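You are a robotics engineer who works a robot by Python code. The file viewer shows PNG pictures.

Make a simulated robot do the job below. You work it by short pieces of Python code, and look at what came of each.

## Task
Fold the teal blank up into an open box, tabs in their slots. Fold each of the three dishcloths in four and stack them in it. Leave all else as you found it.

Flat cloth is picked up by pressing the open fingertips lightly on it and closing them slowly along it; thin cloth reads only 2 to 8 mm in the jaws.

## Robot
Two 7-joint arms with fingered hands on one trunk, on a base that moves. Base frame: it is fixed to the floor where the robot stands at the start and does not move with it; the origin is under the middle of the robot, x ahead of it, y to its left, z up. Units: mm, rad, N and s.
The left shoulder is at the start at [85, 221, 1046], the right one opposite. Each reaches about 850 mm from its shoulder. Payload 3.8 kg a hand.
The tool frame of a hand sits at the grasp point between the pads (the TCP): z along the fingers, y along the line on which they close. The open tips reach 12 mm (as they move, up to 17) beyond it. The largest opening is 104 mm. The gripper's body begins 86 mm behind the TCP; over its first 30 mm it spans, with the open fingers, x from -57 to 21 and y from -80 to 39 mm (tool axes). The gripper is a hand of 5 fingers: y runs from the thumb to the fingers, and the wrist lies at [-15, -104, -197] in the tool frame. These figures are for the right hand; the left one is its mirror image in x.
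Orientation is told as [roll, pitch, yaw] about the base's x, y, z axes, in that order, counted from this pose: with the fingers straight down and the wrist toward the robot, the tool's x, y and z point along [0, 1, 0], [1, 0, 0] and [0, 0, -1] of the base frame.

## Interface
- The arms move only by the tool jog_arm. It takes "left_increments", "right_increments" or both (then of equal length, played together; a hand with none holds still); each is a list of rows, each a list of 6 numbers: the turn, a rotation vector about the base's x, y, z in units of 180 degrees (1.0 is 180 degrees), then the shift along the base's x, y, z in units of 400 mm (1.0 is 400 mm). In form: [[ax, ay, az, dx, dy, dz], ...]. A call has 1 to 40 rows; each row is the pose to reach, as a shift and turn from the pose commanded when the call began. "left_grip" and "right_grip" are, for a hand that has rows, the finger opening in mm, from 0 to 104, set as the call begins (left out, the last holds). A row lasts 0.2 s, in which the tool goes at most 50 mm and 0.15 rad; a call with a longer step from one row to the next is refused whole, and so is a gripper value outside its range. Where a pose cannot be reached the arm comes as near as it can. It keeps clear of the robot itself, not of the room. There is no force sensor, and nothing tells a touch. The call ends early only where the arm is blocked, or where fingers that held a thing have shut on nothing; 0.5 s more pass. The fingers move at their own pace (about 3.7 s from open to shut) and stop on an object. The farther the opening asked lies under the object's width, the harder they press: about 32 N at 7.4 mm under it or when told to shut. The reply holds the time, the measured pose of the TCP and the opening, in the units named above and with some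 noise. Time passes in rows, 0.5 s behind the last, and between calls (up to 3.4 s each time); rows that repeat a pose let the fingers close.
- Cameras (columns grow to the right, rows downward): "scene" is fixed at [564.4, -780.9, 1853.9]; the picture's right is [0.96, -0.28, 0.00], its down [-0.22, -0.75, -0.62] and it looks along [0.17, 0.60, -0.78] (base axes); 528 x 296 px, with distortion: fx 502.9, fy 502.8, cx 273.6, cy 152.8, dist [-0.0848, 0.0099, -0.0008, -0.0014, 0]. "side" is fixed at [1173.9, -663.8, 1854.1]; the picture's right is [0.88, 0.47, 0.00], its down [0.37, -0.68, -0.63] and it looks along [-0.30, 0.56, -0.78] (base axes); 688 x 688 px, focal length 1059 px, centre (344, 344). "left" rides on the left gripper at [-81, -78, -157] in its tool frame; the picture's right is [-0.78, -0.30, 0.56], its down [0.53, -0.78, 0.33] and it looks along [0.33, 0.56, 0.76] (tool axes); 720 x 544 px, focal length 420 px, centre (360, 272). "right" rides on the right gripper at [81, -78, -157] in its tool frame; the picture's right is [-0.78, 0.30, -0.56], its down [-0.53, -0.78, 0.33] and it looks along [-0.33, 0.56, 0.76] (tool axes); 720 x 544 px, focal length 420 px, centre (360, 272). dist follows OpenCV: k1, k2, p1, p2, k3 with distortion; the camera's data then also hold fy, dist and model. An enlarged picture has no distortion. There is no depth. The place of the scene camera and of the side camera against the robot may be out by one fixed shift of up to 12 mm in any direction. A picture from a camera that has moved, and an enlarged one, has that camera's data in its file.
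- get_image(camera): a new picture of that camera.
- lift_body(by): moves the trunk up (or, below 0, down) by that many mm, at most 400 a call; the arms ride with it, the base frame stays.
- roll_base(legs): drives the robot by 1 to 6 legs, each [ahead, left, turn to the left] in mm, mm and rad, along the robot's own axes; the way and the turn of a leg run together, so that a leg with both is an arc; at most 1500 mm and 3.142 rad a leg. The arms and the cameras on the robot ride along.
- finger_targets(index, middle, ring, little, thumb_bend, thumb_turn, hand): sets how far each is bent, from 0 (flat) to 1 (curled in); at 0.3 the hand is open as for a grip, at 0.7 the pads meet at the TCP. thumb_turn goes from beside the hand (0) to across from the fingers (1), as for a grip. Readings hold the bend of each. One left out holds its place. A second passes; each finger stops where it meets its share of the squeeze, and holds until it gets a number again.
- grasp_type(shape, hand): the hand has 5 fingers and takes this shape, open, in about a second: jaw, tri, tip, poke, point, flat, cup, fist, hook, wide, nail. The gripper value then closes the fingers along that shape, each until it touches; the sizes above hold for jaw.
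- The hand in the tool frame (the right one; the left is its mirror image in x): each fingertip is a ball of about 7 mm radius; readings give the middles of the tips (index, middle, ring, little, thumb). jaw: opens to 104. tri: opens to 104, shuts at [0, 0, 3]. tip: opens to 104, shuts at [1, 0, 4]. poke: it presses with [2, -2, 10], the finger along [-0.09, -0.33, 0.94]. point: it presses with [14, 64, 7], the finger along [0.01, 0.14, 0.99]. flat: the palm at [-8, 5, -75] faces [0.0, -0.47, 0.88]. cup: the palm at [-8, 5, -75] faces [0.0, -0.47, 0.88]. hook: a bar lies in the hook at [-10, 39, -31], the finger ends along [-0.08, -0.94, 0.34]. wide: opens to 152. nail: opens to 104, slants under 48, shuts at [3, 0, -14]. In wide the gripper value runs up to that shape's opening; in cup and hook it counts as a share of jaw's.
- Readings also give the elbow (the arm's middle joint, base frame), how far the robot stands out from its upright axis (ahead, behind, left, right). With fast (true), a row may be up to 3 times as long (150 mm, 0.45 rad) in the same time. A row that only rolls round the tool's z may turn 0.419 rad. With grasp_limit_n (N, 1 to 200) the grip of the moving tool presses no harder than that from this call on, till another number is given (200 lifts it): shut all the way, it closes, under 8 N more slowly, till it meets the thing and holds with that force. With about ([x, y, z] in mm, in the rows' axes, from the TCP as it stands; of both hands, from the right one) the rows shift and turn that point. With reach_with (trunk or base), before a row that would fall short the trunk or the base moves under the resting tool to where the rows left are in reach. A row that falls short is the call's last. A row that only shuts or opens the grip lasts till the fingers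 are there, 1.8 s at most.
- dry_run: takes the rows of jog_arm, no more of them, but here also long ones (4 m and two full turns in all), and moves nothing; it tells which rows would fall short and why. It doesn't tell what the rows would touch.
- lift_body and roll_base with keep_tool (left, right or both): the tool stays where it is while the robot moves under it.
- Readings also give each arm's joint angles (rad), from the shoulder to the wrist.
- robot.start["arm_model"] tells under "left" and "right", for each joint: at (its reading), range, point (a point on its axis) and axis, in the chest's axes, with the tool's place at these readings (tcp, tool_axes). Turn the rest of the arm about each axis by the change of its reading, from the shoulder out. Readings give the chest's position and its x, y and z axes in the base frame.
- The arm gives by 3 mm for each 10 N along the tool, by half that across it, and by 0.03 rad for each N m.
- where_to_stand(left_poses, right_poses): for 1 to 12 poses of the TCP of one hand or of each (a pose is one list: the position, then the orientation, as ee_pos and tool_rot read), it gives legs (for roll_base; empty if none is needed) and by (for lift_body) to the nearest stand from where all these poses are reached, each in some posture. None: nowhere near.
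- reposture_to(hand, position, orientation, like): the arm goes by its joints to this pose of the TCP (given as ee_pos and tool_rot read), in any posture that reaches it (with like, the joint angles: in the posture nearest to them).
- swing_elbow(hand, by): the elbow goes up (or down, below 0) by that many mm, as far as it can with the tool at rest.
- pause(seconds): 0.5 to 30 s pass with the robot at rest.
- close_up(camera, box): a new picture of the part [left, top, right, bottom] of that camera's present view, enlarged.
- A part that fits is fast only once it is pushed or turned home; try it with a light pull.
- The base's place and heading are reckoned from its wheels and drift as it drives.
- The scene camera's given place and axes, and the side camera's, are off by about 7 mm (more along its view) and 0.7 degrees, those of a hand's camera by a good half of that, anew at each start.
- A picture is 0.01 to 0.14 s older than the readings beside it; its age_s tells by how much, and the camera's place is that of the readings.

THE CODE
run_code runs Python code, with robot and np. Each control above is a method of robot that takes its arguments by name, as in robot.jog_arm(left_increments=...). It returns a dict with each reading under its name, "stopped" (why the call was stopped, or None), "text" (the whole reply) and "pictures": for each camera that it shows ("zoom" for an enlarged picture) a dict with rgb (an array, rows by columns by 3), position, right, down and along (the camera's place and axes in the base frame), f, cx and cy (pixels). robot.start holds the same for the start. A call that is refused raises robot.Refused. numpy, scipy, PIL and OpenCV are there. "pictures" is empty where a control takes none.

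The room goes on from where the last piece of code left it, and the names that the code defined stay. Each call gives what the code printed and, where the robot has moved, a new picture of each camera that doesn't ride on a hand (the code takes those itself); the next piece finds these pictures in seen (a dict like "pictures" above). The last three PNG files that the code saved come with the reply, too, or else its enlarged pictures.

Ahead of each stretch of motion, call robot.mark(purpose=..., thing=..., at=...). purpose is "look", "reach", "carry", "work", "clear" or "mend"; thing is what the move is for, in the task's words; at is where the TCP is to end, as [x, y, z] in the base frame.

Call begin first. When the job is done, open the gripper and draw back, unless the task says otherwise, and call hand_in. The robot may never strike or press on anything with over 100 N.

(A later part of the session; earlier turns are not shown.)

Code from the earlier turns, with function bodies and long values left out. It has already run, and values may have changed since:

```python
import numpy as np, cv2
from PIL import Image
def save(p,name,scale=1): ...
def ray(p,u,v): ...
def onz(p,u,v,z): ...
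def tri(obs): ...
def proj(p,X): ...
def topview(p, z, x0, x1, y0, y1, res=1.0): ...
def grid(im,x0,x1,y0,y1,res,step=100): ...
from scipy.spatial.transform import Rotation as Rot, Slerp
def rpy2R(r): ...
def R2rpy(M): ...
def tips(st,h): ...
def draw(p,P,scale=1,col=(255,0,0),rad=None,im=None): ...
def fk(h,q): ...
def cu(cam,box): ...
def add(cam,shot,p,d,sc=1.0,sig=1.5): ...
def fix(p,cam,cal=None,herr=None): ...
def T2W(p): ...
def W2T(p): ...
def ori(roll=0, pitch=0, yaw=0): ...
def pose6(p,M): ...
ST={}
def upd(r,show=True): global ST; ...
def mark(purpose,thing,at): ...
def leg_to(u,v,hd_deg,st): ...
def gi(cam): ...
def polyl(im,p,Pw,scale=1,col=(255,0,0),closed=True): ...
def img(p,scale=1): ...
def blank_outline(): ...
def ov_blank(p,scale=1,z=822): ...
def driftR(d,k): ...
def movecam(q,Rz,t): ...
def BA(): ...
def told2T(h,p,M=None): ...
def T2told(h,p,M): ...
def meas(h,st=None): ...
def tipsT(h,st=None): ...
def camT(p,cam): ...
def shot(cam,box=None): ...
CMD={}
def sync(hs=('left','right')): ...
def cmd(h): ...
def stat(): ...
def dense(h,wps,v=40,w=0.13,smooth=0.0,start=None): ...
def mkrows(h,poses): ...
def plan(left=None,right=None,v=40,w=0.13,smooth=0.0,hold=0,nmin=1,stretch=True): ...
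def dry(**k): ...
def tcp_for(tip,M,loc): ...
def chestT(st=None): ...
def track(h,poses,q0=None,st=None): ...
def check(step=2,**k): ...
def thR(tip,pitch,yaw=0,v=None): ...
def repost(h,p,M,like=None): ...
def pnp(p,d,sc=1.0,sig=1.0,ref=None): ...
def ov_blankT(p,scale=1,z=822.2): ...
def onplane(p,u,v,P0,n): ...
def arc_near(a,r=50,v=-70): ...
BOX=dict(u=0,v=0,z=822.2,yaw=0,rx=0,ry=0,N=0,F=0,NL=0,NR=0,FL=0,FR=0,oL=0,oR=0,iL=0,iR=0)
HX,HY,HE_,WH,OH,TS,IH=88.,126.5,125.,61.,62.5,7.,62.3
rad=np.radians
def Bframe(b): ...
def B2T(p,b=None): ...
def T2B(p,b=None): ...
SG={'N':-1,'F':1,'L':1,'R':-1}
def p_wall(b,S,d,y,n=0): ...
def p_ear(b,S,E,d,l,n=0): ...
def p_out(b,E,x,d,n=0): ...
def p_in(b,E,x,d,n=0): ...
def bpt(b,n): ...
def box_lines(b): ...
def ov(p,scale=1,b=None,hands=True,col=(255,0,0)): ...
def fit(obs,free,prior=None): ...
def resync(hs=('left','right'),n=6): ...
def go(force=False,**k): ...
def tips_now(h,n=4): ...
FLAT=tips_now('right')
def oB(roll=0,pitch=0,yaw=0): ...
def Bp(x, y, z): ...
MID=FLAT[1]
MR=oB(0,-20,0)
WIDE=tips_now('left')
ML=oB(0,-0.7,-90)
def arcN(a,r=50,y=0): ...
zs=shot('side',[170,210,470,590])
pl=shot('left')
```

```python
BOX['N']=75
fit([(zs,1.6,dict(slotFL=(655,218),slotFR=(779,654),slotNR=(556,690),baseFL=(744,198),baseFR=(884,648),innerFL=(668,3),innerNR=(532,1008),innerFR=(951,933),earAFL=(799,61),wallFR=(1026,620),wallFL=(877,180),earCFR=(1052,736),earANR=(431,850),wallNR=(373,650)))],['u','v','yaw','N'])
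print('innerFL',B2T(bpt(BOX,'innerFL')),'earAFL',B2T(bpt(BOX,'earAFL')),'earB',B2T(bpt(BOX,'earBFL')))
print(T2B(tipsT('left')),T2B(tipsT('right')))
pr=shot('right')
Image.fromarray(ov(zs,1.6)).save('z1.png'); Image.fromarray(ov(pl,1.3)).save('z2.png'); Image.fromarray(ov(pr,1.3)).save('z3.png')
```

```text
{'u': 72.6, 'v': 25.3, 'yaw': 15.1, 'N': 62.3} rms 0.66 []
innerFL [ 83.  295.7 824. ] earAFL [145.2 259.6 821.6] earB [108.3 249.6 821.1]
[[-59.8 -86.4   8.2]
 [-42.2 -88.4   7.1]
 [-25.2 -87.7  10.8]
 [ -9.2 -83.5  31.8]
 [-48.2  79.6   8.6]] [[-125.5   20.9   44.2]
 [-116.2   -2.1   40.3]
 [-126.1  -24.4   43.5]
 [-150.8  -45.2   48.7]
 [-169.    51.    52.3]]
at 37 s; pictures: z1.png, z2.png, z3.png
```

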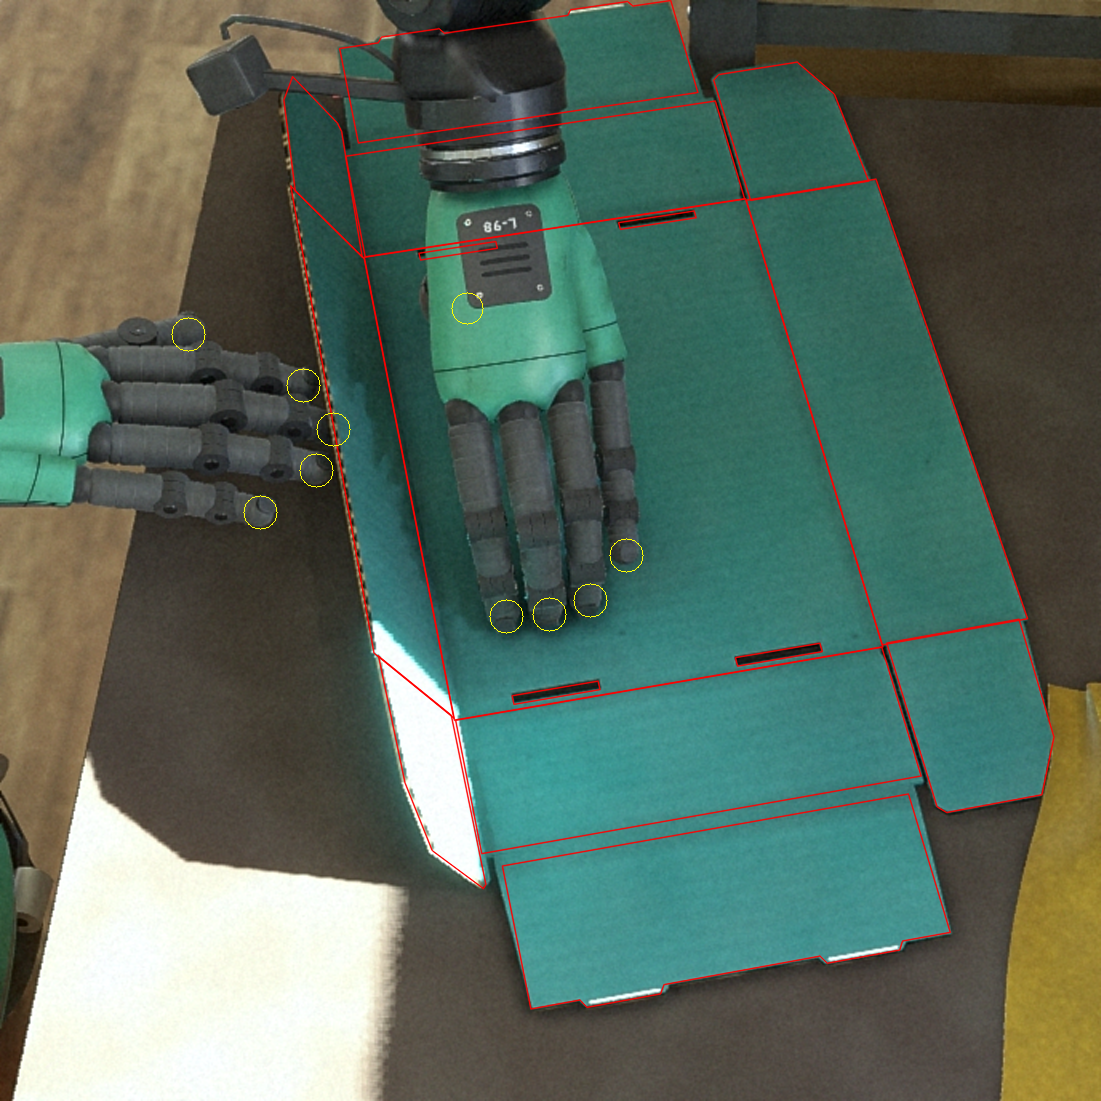

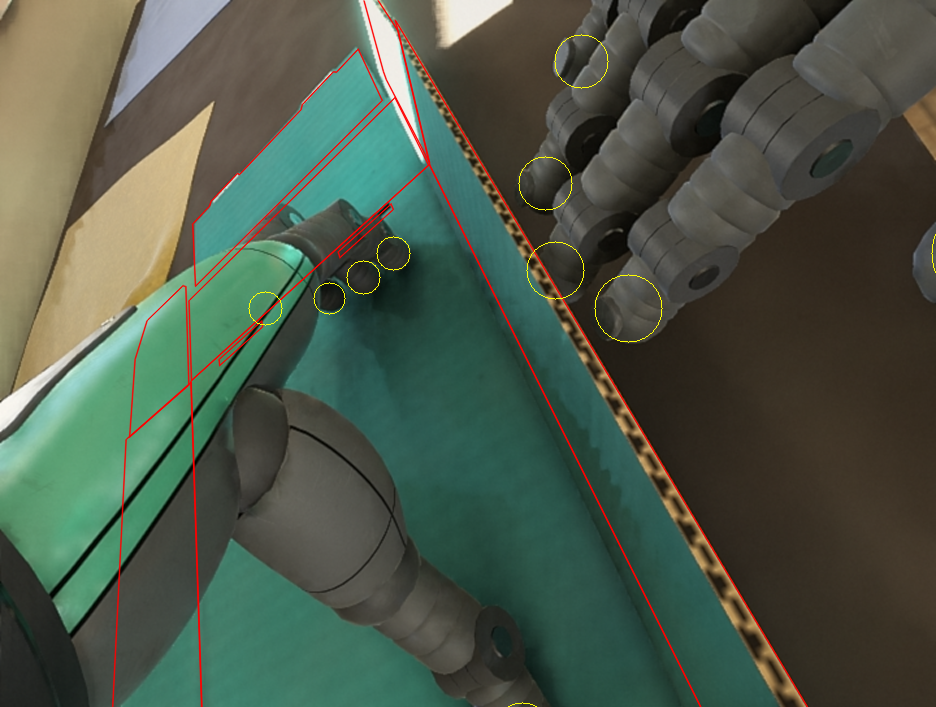

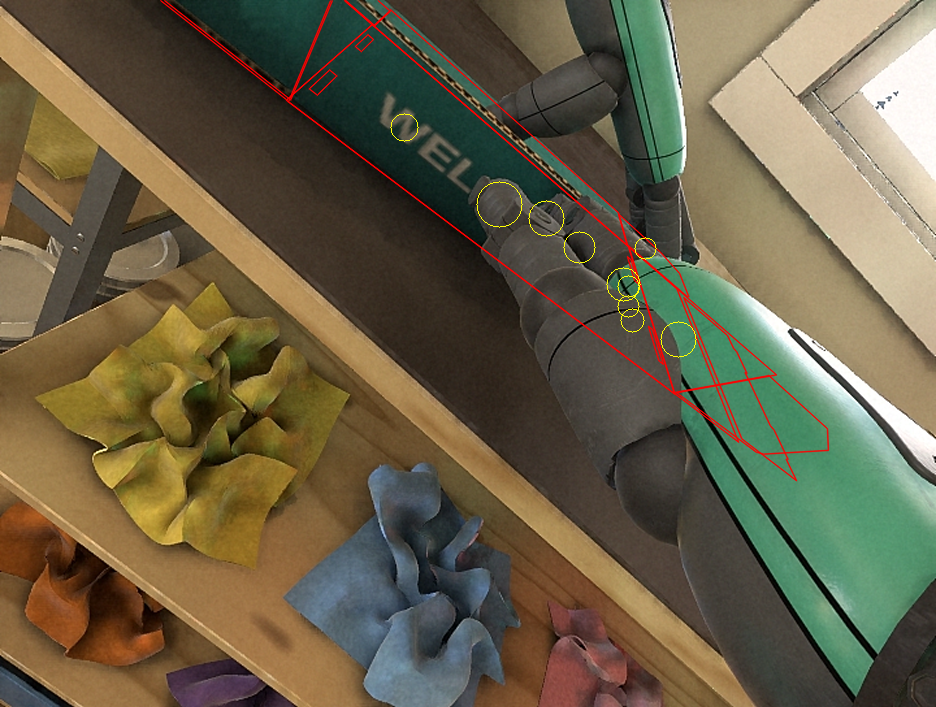

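```python
def relpose(h):
    p,M=cmd(h); Rz=Rot.from_euler('z',rad(BOX['yaw'])).as_matrix(); return Rz.T@(p-[BOX['u'],BOX['v'],0]),Rz.T@M
def withbox(rel,u,v,yaw):
    Rz=Rot.from_euler('z',rad(yaw)).as_matrix(); return (Rz@rel[0]+[u,v,0],Rz@rel[1])
MR=oB(0,-20,0)
mark('mend','teal blank',[-50,-50,810])
relL=relpose('left'); relR=(np.array([0,0,822.2])+tcp_for([-142,0,13],ori(0,-20,0),MID),ori(0,-20,0))
b0=(BOX['u'],BOX['v'],BOX['yaw'])
LW=[(*cmd('left'),)]
go(right=[(tcp_for(arcN(35,52),MR,MID),MR,12),(*withbox(relR,*b0),12)],smooth=0.4,show=False)
stops=[(45,0,12),(-10,-50,0)]
go(left=[(*withbox(relL,*b),14) for b in stops],right=[(*withbox(relR,*b),14) for b in stops],smooth=1.0,w=0.04)
BOX.update(u=-10,v=-50,yaw=0,N=33)
zs=shot('side',[120,210,440,610]); Image.fromarray(ov(zs,1.6)).save('z1.png')
```

```text
left T [-61.3 -54.5 814.3] [  0.2  -1.3 -91.8] lag [ 1.2 -0.6  4.1] [-0.6 -0.1  0.4] w 152.0 wide [0.14, 0.16, 0.13, 0.0, 0.0, 1.0] q [0.95, 0.43, -1.06, 1.55, 1.34, -1.16, -0.76] elb [-261.  296.  995.]
right T [-245.6  -39.7  780.1] [  0.2 -20.    0. ] lag [0.2 0.6 0.2] [0.2 0.  0.1] w 96.0 flat [0.01, 0.0, 0.0, 0.0, 0.32, 0.0] q [0.48, 0.62, -1.63, 2.3, -0.67, -1.67, 1.54] elb [-394. -388.  931.]
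t 40.9 base T [-523.5  -19. ] -0.7 chest [-518.5  -19.8 1174.6] bow 6.7 [-247.0, 210.0]
at 41 s; pictures: scene, side, z1.png
```

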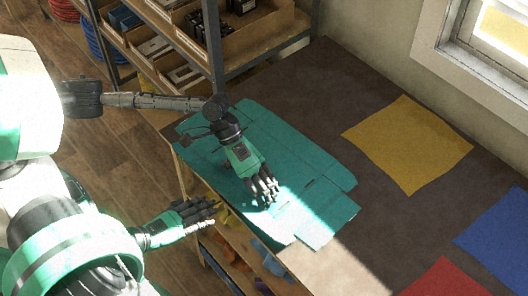

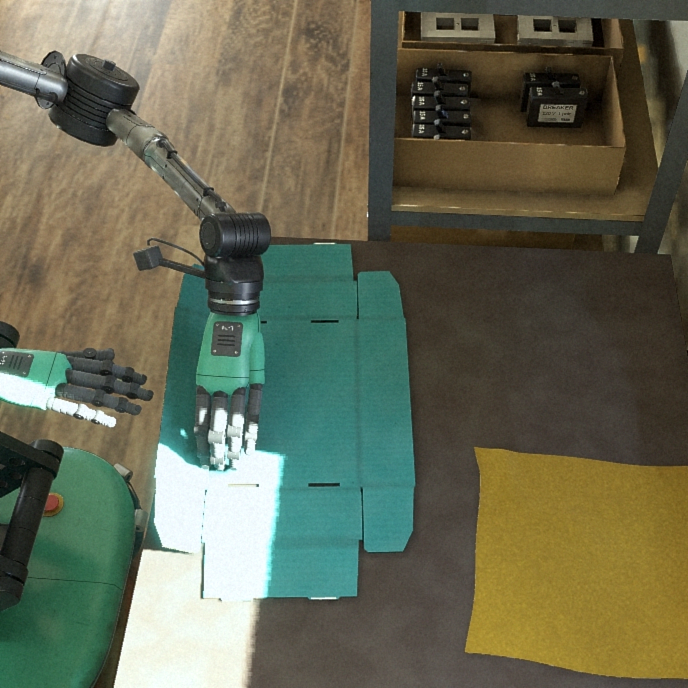

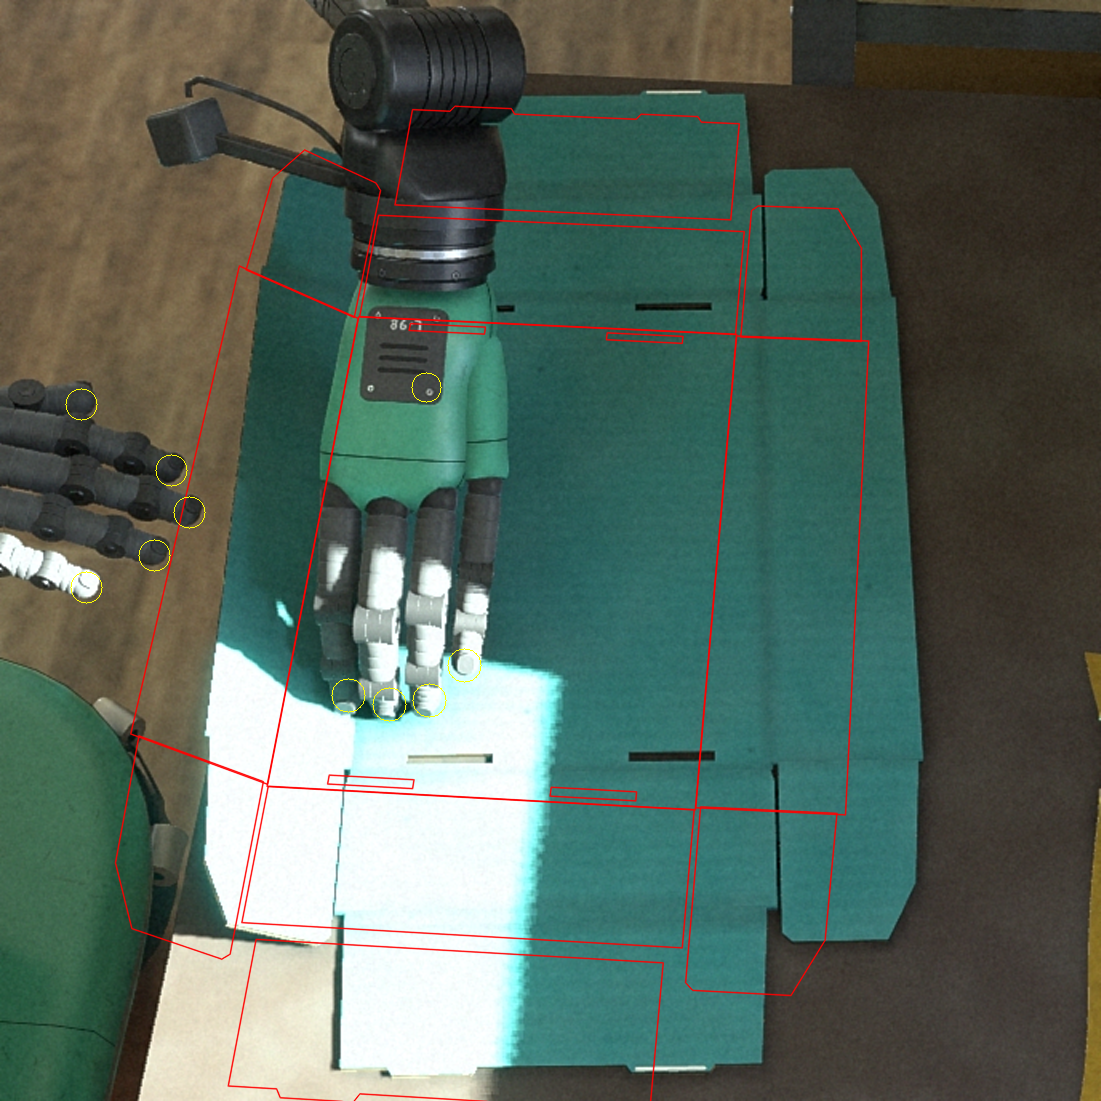

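```python
fit([(zs,1.6,dict(slotFL=(673,307),slotFR=(672,756),slotNR=(450,759),baseFL=(764,298),baseFR=(775,765),baseNR=(347,770),innerFL=(745,95),innerNR=(341,1069),innerFR=(762,1062),earAFL=(852,168),wallFR=(923,760),wallFL=(895,297),earCFR=(916,881),earAFR=(888,939),earANR=(228,927),earCNR=(205,859),wallNR=(205,735)))],['u','v','yaw','N'])
print(T2B(tipsT('left')),T2B(tipsT('right')))
Image.fromarray(ov(zs,1.6)).save('z1.png')
```

```text
{'u': 11.7, 'v': -34.3, 'yaw': 4.5, 'N': 26.9} rms 0.49 []
[[-88.9 -95.6   9. ]
 [-71.9 -98.4   6.3]
 [-54.9 -99.   10. ]
 [-38.7 -95.9  31. ]
 [-65.7  70.2   7.5]] [[-174.7   20.2   13.4]
 [-164.4   -2.5   13. ]
 [-177.2  -25.    12.6]
 [-202.7  -44.9   17.5]
 [-217.2   52.    20.9]]
at 41 s; pictures: z1.png
```

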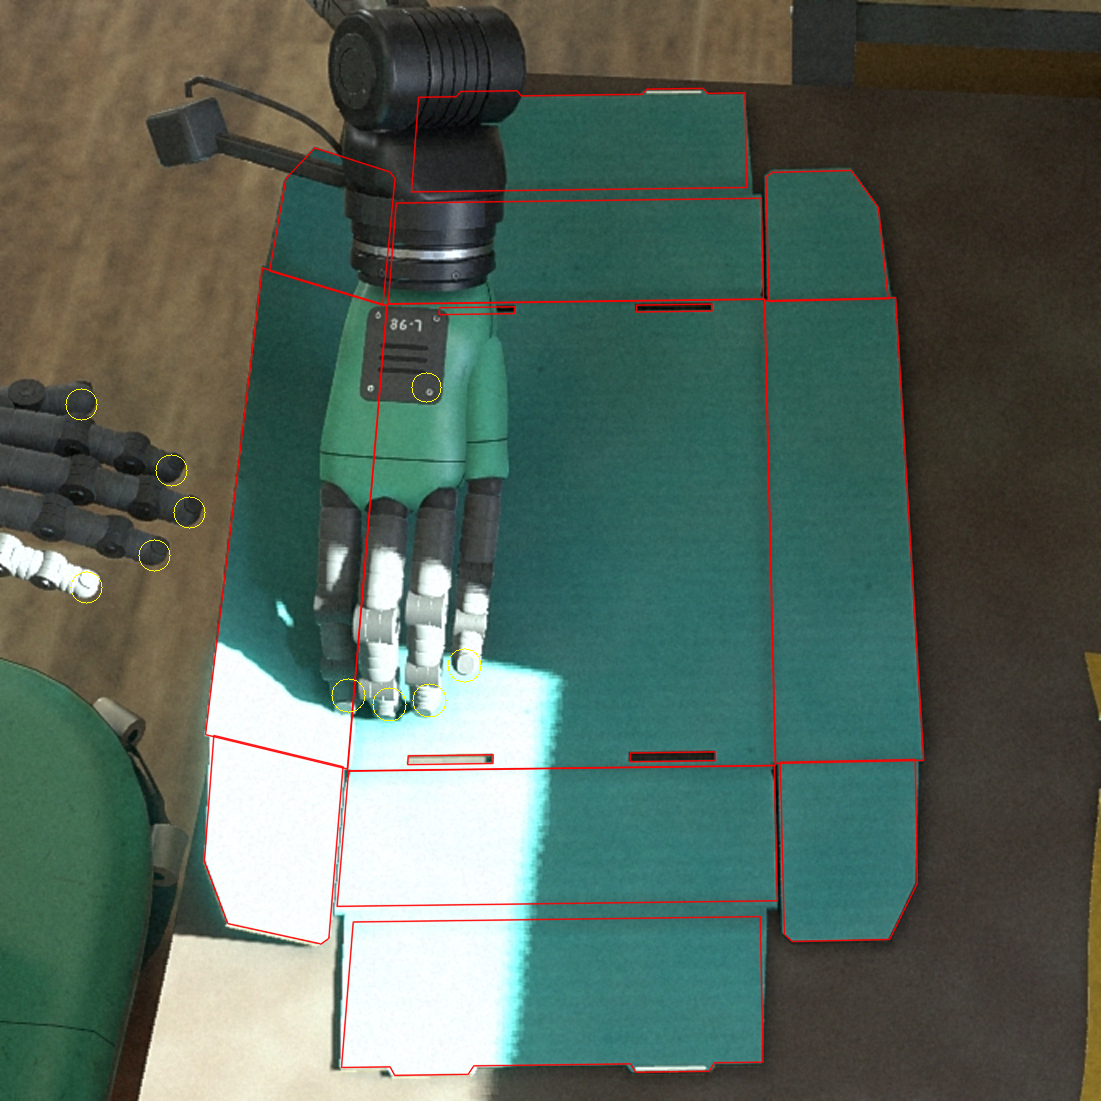

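```python
MR=oB(0,-20,0); ML=oB(0,-0.7,-90)
mark('reach','teal blank, base',Bp(-5,0,-22))
p0=cmd('left')[0]
go(left=[(p0+[4,0,22],None,12),(Bp(-5,0,10),ML,25),(Bp(-5,0,-6),ML,8),(Bp(-5,0,-21),ML,5)],right=[(tcp_for(Bp(-138,0,10),MR,MID),MR,8)],smooth=0.4)
print(ST['left_fingertips']); print(T2B(tipsT('left')))
```

```text
left T [  6.9 -36.  812.4] [  0.5  -1.  -85.6] lag [ 0.2 -1.3 11.2] [-0.3 -0.5 -0.1] w 152.0 wide [0.14, 0.14, 0.13, 0.0, 0.0, 1.0] q [1.03, 0.35, -1.03, 1.28, 1.38, -1.14, -0.84] elb [-242.  275. 1009.]
right T [-220.6  -42.4  777.1] [  0.  -20.    4.3] lag [-0.5  0.2  0.2] [-0.   0.  -0.2] w 96.0 flat [0.01, 0.0, 0.0, 0.0, 0.32, 0.0] q [0.53, 0.67, -1.59, 2.29, -0.59, -1.54, 1.51] elb [-384. -402.  944.]
t 43.5 base T [-523.5  -18.9] -0.7 chest [-520.2  -19.7 1174.6] bow 6.6 [-247.0, 210.0]
[[-5.6, 82.4, -14.2], [11.5, 84.8, -15.1], [28.6, 82.3, -16.6], [44.5, 77.8, -37.6], [-0.2, -84.6, -17.7]]
[[-10.8 -83.5   5.3]
 [  6.3 -85.9   6.5]
 [ 23.4 -83.4   8.1]
 [ 39.1 -78.6  29.3]
 [ -5.1  83.6   6.6]]
at 43 s; pictures: scene, side
```

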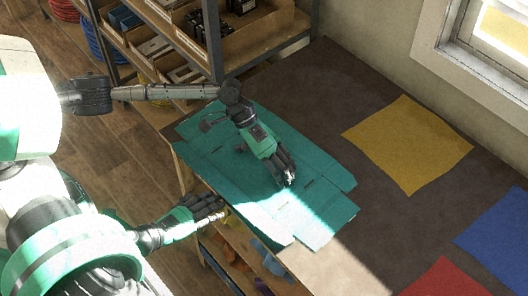

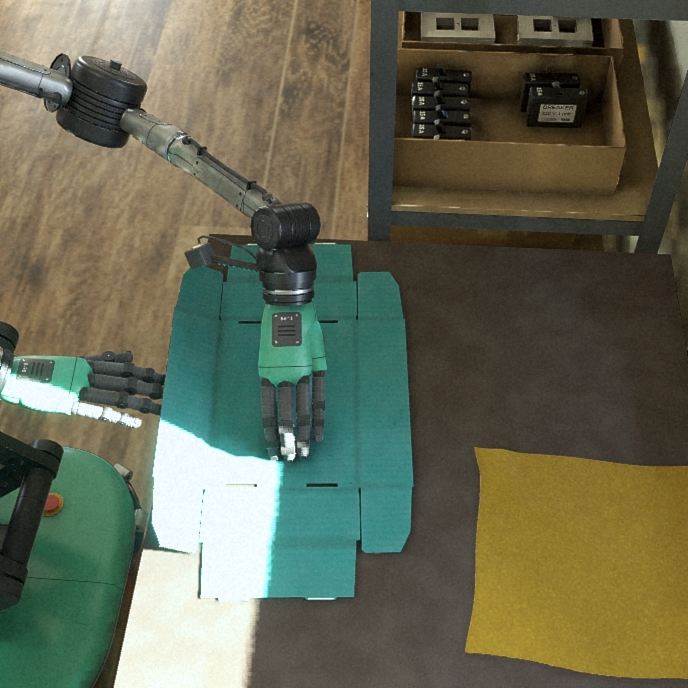

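```python
BOX.update(u=10.5,v=-35,yaw=4.1)
def flatN(a,r,pitch): M=oB(0,pitch,0); return (tcp_for(arcN(a,r),M,MID),M,10)
mark('work','teal blank, near wall',flatN(120,51,0)[0])
go(left=[(Bp(-4,0,-23),ML,1)],right=[flatN(20,52,-20),flatN(35,52,-20),flatN(50,52,-20),flatN(65,52,-18),flatN(82,52,-13)],smooth=0.3,stretch=False)
print(T2B(tipsT('right'))[1])
BOX['N']=88
zs=shot('side',[120,210,440,610]); pl=shot('left')
Image.fromarray(ov(zs,1.6)).save('z1.png'); Image.fromarray(ov(pl,1.3)).save('z2.png')
```

```text
left T [  7.3 -36.4 813.3] [  0.8  -1.2 -85.8] lag [ 0.8 -1.1 14.1] [-0.4 -0.8 -0.2] w 152.0 wide [0.14, 0.15, 0.13, 0.0, 0.0, 1.0] q [1.03, 0.35, -1.03, 1.28, 1.38, -1.14, -0.84] elb [-243.  274. 1009.]
right T [-188.   -38.6  829.9] [ -0.1 -12.9   4. ] lag [-3.2  0.7 -0.3] [-0.1  0.1 -0.1] w 96.0 flat [0.01, 0.02, 0.0, 0.0, 0.32, 0.0] q [0.64, 0.63, -1.39, 2.37, -0.23, -1.64, 1.34] elb [-353. -391.  953.]
t 45.5 base T [-523.5  -19. ] -0.7 chest [-521.   -19.9 1174.8] bow 6.5 [-247.0, 210.0]
[-100.6   -0.9   47.2]
at 46 s; pictures: scene, side, z1.png, z2.png
```

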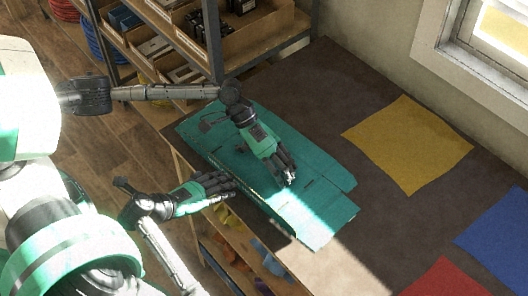

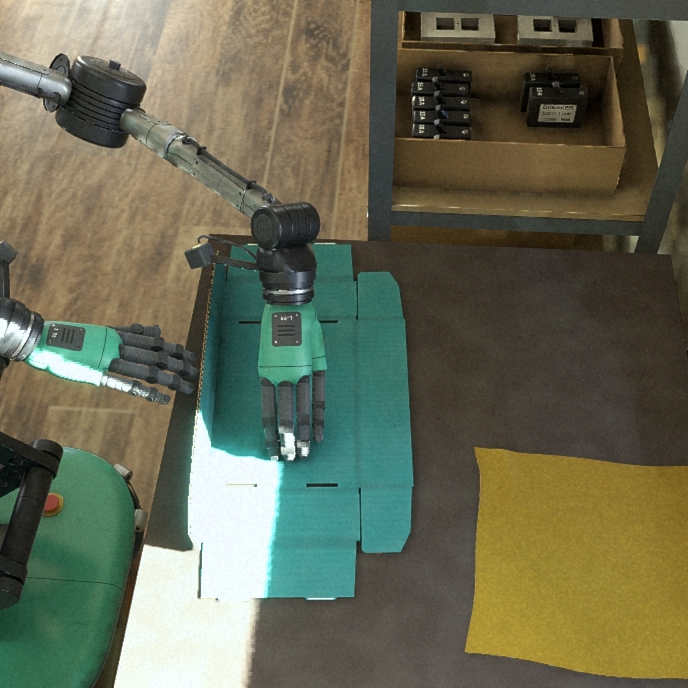

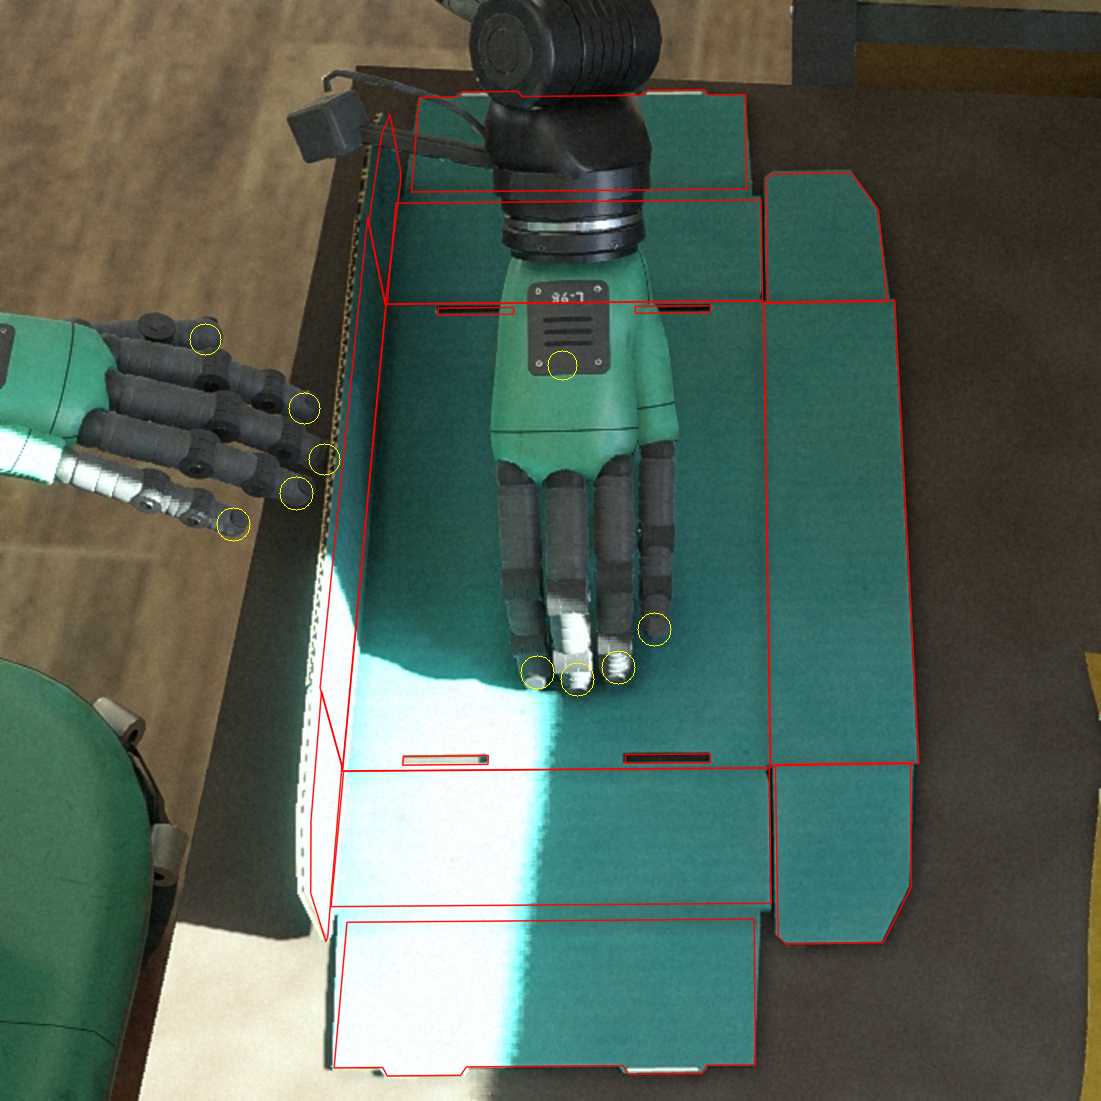

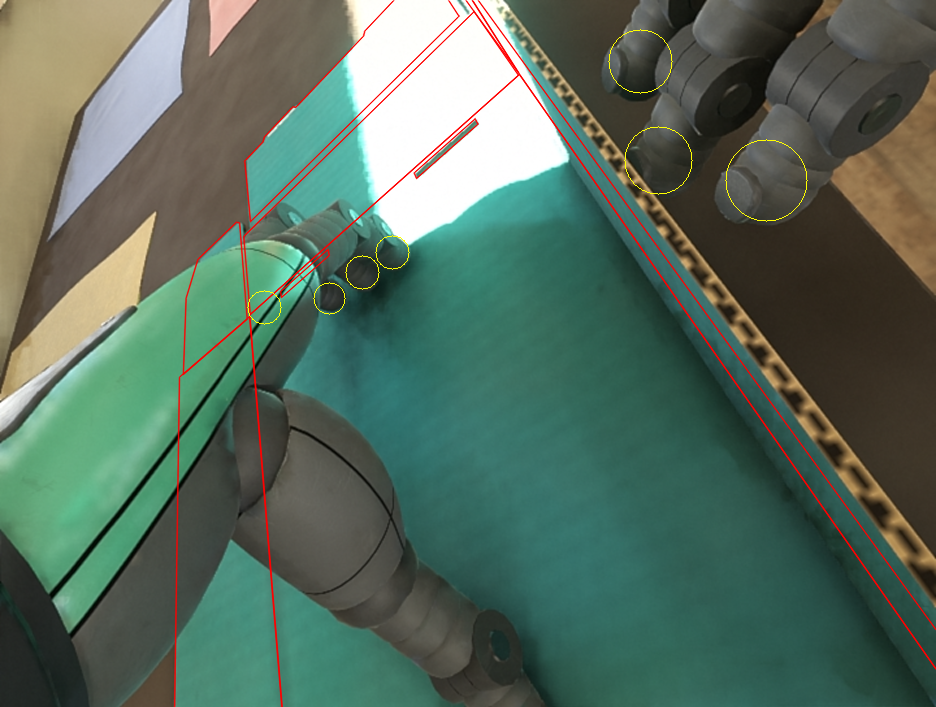

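```python
go(right=[flatN(97,52,-8),flatN(112,51,-2),flatN(126,50,3)],smooth=0.3)
print(T2B(tipsT('right'))[1])
BOX['N']=128
zs=shot('side',[120,210,440,610]); pl=shot('left')
Image.fromarray(ov(zs,1.6)).save('z1.png'); Image.fromarray(ov(pl,1.3)).save('z2.png')
```

```text
left T [  7.4 -37.  813.4] [  0.8  -1.4 -85.7] lag [ 0.9 -1.7 14.2] [-0.6 -0.9 -0.1] w 152.0 wide [0.14, 0.15, 0.13, 0.0, 0.0, 1.0] q [1.02, 0.35, -1.03, 1.28, 1.38, -1.13, -0.85] elb [-243.  274. 1009.]
right T [-157.7  -36.4  851.4] [0.2 2.2 4.1] lag [-1.3  0.8  3. ] [ 0.2 -0.8 -0. ] w 96.0 flat [0.01, 0.0, 0.0, 0.0, 0.32, 0.0] q [0.74, 0.54, -1.15, 2.27, 0.25, -1.72, 1.19] elb [-319. -370.  963.]
t 47.2 base T [-523.5  -18.9] -0.7 chest [-521.   -19.9 1175.1] bow 6.5 [-247.0, 210.0]
[-60.3  -0.7  45.4]
at 47 s; pictures: scene, side, z1.png, z2.png
```

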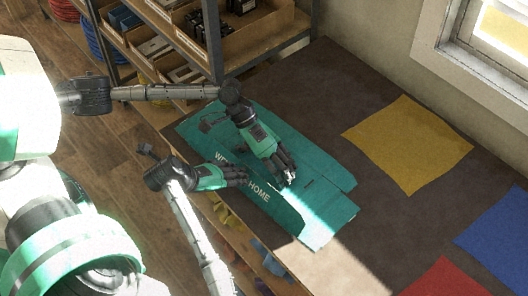

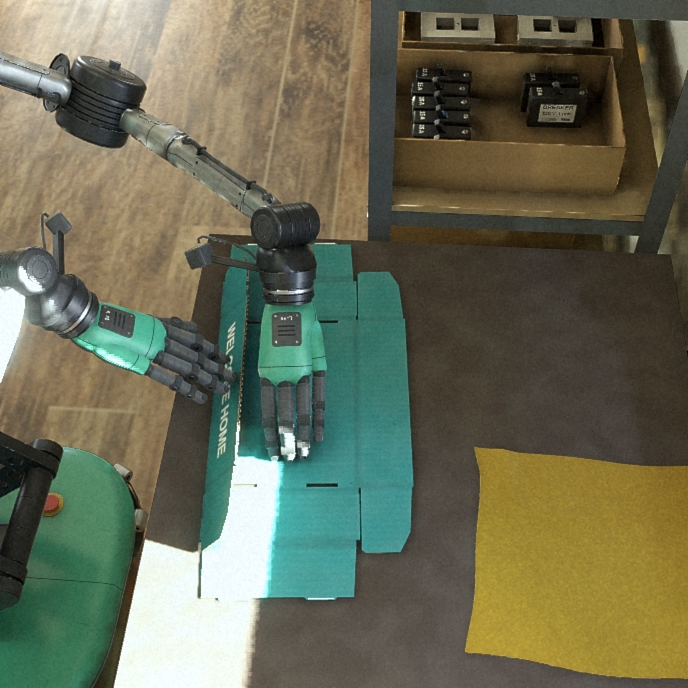

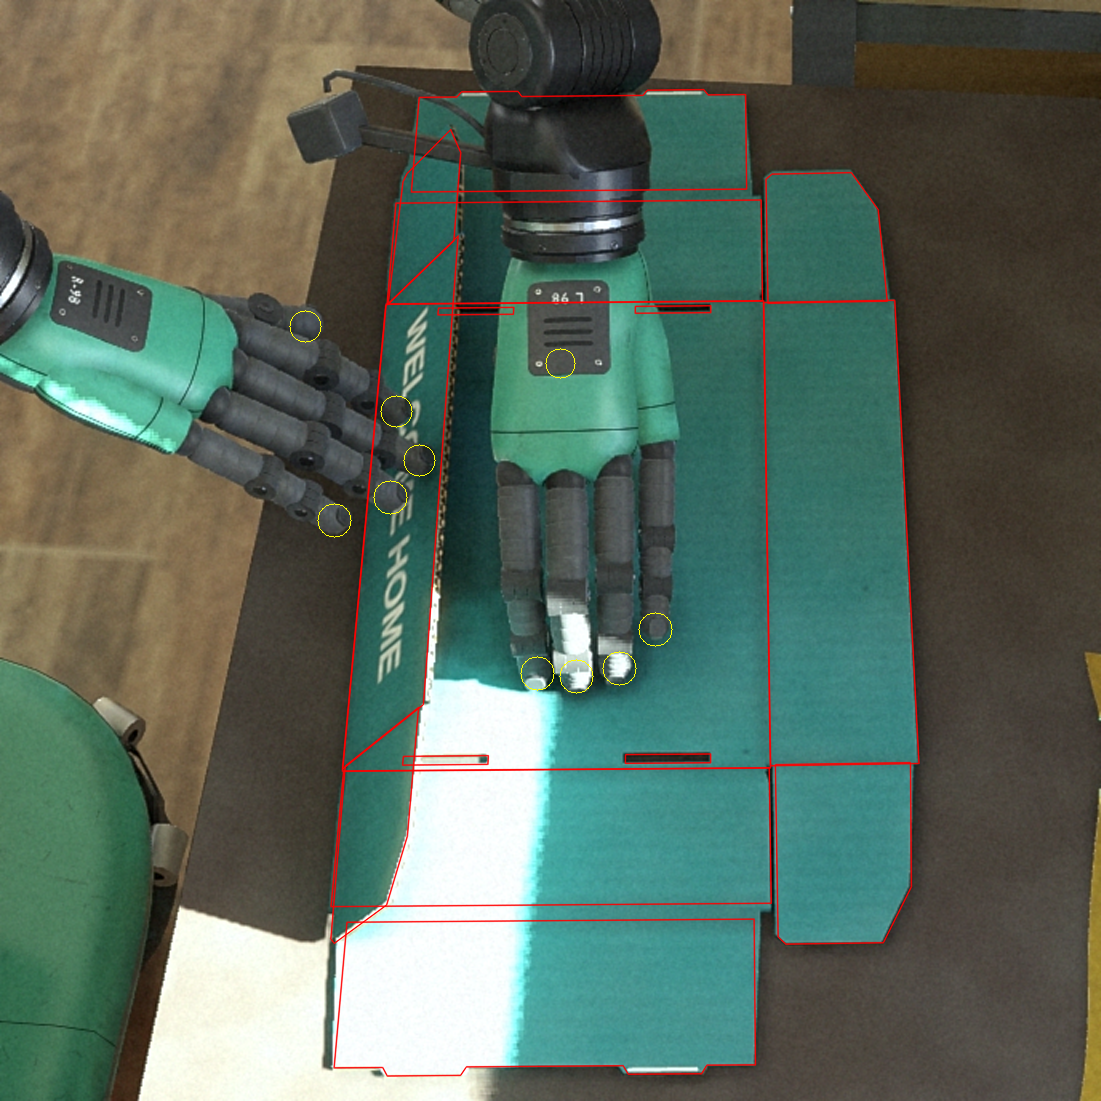

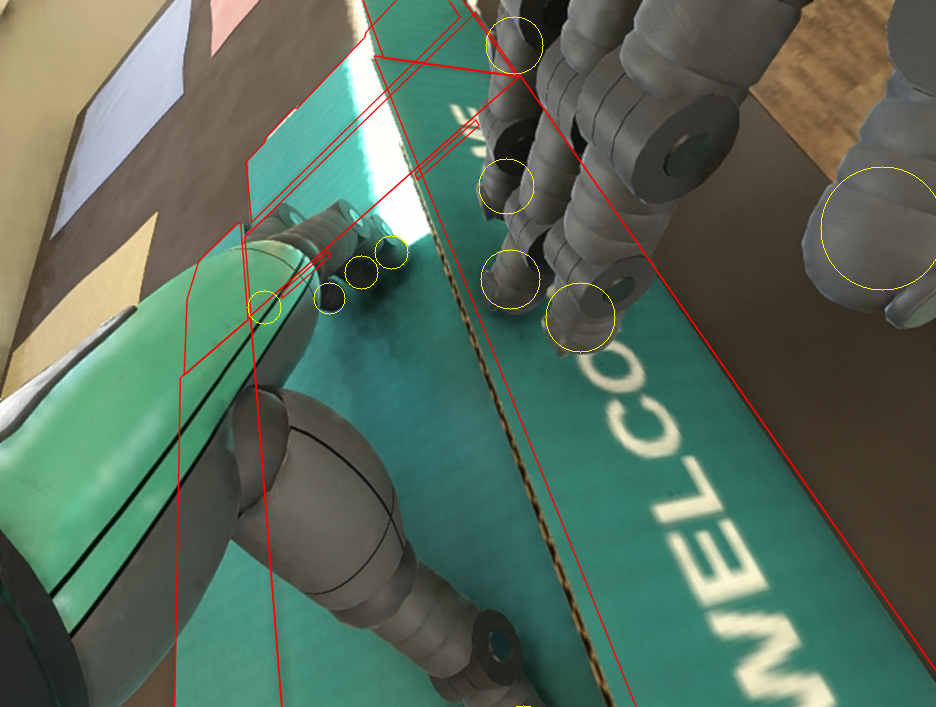

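```python
M=oB(0,0,0)
mark('clear','teal blank, near wall',tcp_for(Bp(-128,-15,60),M,MID))
go(right=[flatN(108,52,0),flatN(88,53,0),(tcp_for(Bp(-128,-15,56),M,MID),M,14)],smooth=0.3)
BOX['N']=90
zs=shot('side',[120,210,440,610]); pl=shot('left')
Image.fromarray(ov(zs,1.6)).save('z1.png'); Image.fromarray(ov(pl,1.3)).save('z2.png')
```

```text
left T [  7.2 -37.8 813.5] [  0.7  -1.7 -85.6] lag [ 0.7 -2.5 14.3] [-1.  -0.8 -0. ] w 152.0 wide [0.14, 0.16, 0.13, 0.0, 0.0, 1.0] q [1.02, 0.35, -1.03, 1.28, 1.38, -1.13, -0.84] elb [-244.  275. 1008.]
right T [-223.1  -57.   858. ] [0.1 0.1 4.1] lag [ 0.5  0.1 -0.3] [ 0.1  0.1 -0. ] w 96.0 flat [0.01, 0.0, 0.0, 0.0, 0.32, 0.0] q [0.64, 0.64, -1.23, 2.5, 0.1, -1.8, 1.26] elb [-349. -396.  959.]
t 50.0 base T [-523.5  -19. ] -0.7 chest [-520.4  -20.  1175.1] bow 6.5 [-247.0, 210.0]
at 50 s; pictures: scene, side, z1.png, z2.png
```

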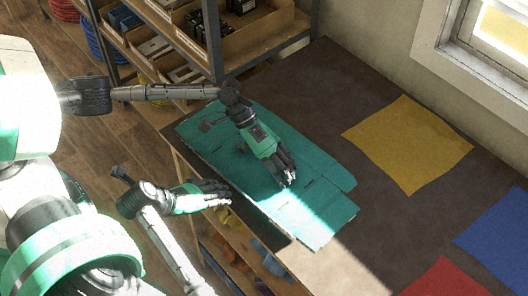

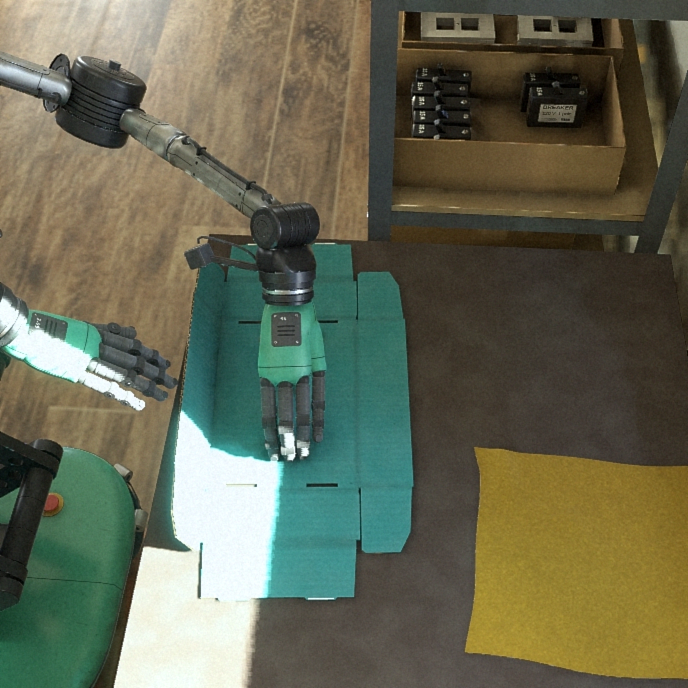

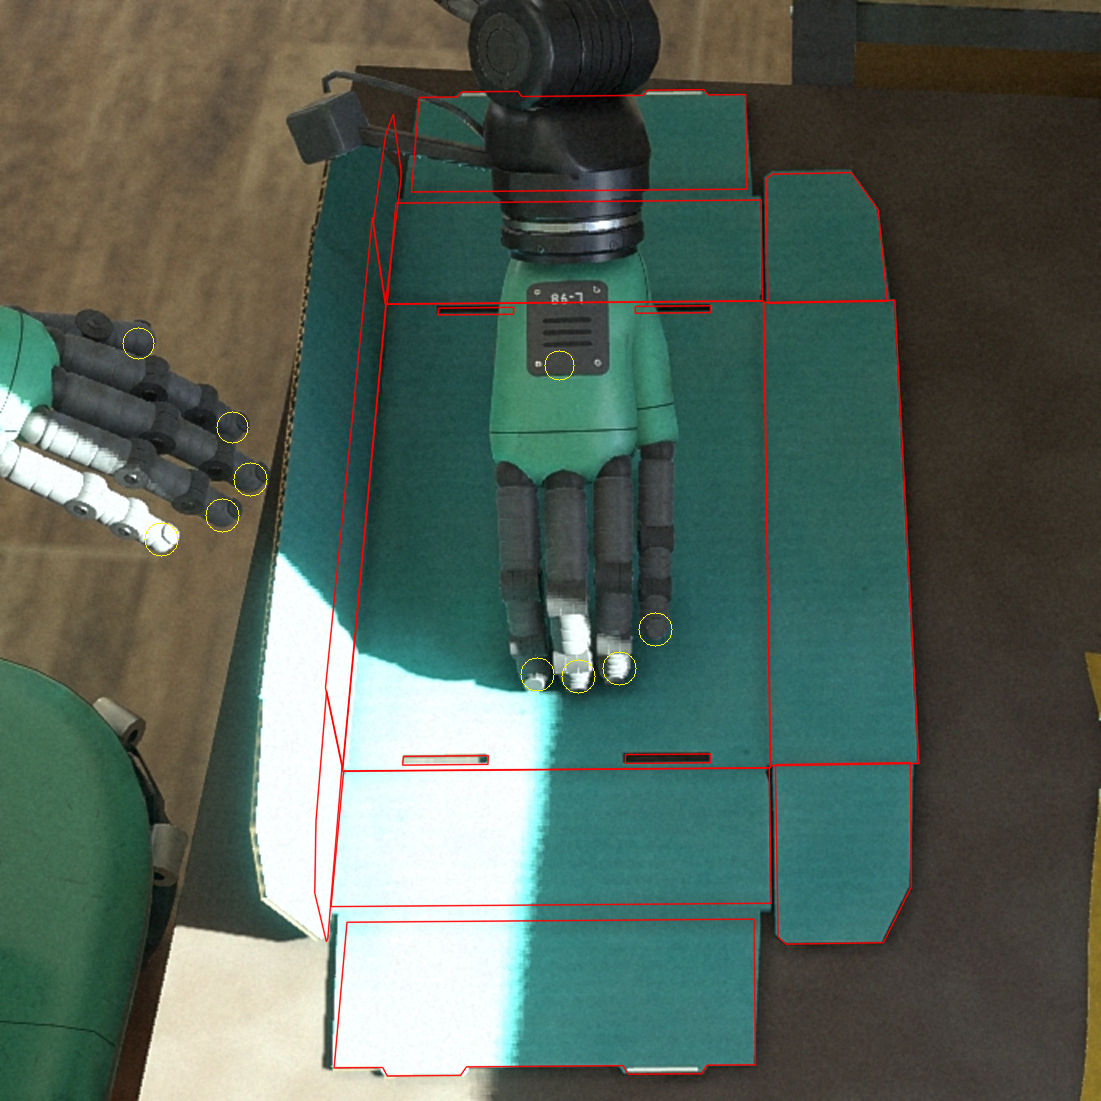

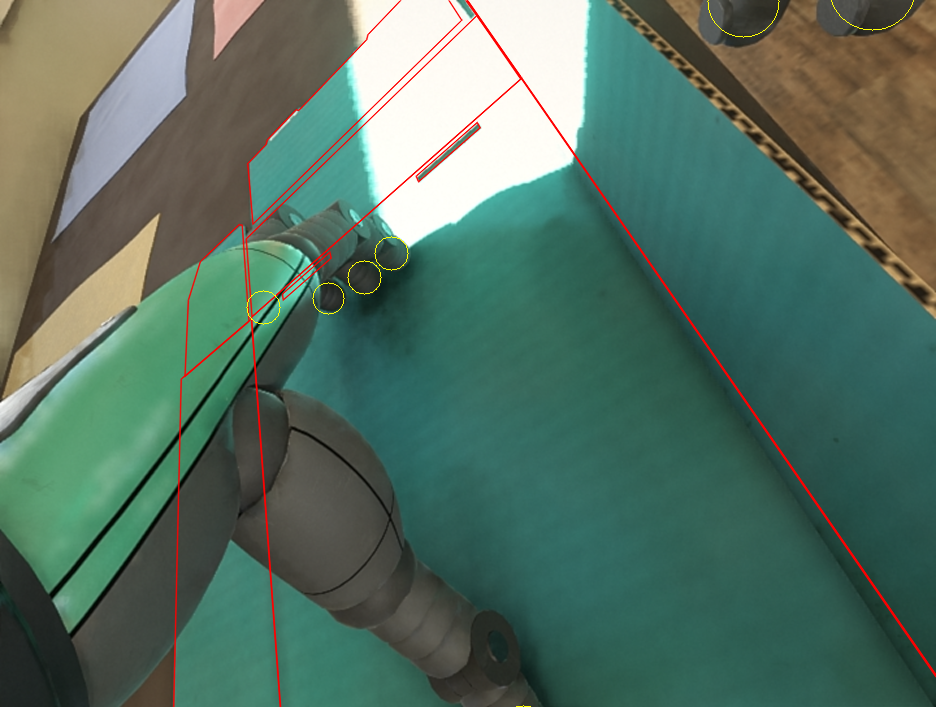

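```python
HX,WH=86.,63.
def p_ear(b,S,E,d,l,n=0):
    e=SG[E];bb=rad(b[S+E]); return p_wall(b,S,d+2,e*(HE_+l*np.cos(bb)-n*np.sin(bb)),l*np.sin(bb)+n*np.cos(bb))
fit([(zs,1.6,dict(slotFL=(673,309),slotFR=(668,758),slotNR=(446,760),slotNL=(476,311),innerFL=(745,95),innerFR=(755,1065),earANR=(264,897),earCNR=(253,826)))],['u','v','yaw','N'])
def arcN(a,r=50,y=0): return Bp(-86-r*np.cos(rad(a)),y,r*np.sin(rad(a)))
def flatN(a,r,pitch,y=-15,v=14): M=oB(0,pitch,0); return (tcp_for(arcN(a,r,y),M,MID),M,v)
mark('work','teal blank, near wall',flatN(160,50,20)[0])
go(right=[flatN(70,53,-2),flatN(88,52,0),flatN(108,52,3),flatN(126,51,9,v=10),flatN(145,50,16,v=8)],smooth=0.3)
print(T2B(tipsT('right'))[1],T2B(flatN(145,50,16)[0]+flatN(145,50,16)[1]@MID))
BOX['N']=150
pl=shot('left'); Image.fromarray(ov(pl,1.3)).save('z2.png')
```

```text
{'u': 10.6, 'v': -35.1, 'yaw': 4.1, 'N': 62.1} rms 0.21 []
left T [  6.4 -37.2 814.1] [  1.   -1.8 -85.5] lag [-0.1 -1.9 14.9] [-1.1 -1.1  0. ] w 152.0 wide [0.14, 0.18, 0.13, 0.0, 0.0, 1.0] q [1.02, 0.35, -1.03, 1.28, 1.38, -1.13, -0.85] elb [-244.  275. 1008.]
right T [-145.9  -50.3  867.1] [-0.1 13.7  4. ] lag [-3.9  1.   5.8] [ 0.1 -2.3 -0. ] w 96.0 flat [0.01, 0.03, 0.0, 0.0, 0.32, 0.0] q [0.81, 0.5, -1.02, 2.15, 0.54, -1.8, 1.09] elb [-300. -362.  974.]
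t 52.1 base T [-523.7  -19. ] -0.7 chest [-523.9  -19.9 1175.3] bow 6.4 [-247.0, 210.0]
[-55.4 -15.7  34.8] [-45.1 -15.1  28.4]
at 52 s; pictures: scene, side, z2.png
```

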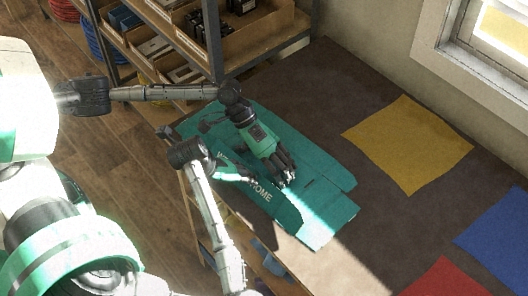

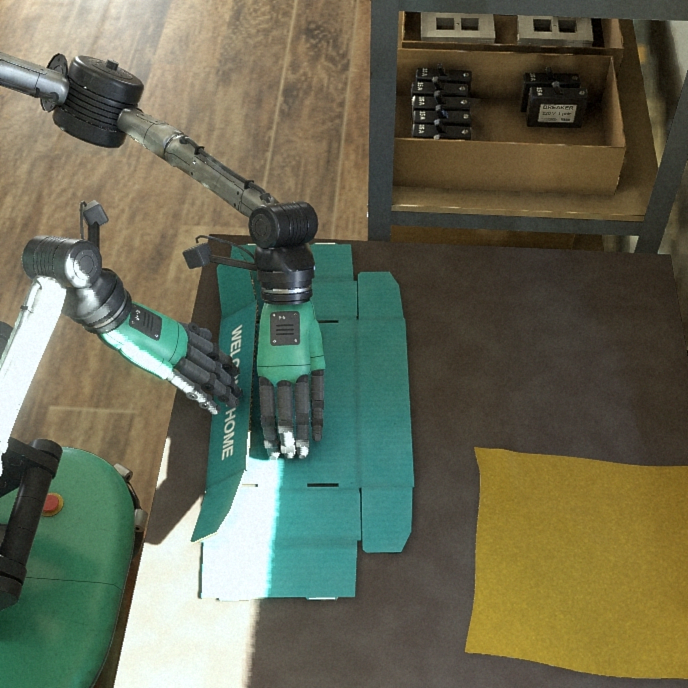

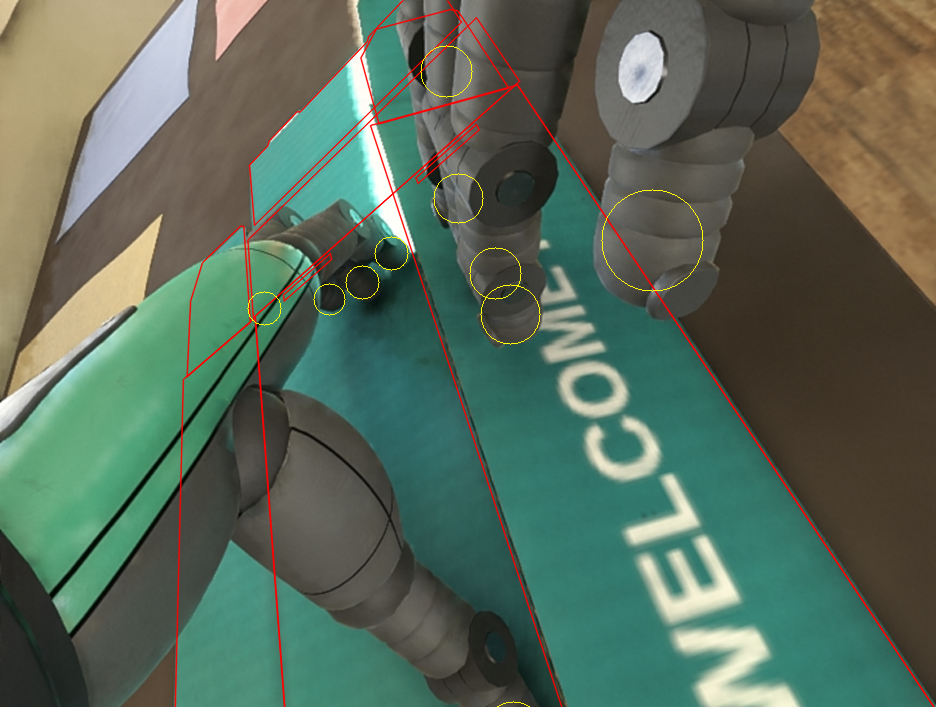

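```python
BOX['N']=146
zs=shot('side',[120,210,440,610]); z2=shot('side',[170,460,290,580]); z3=shot('scene',[230,170,340,260])
Image.fromarray(ov(zs,1.6)).save('z1.png'); Image.fromarray(img(z2,1.2)).save('z2.png'); Image.fromarray(ov(z3,2)).save('z3.png')
```

```text
at 52 s; pictures: z1.png, z2.png, z3.png
```

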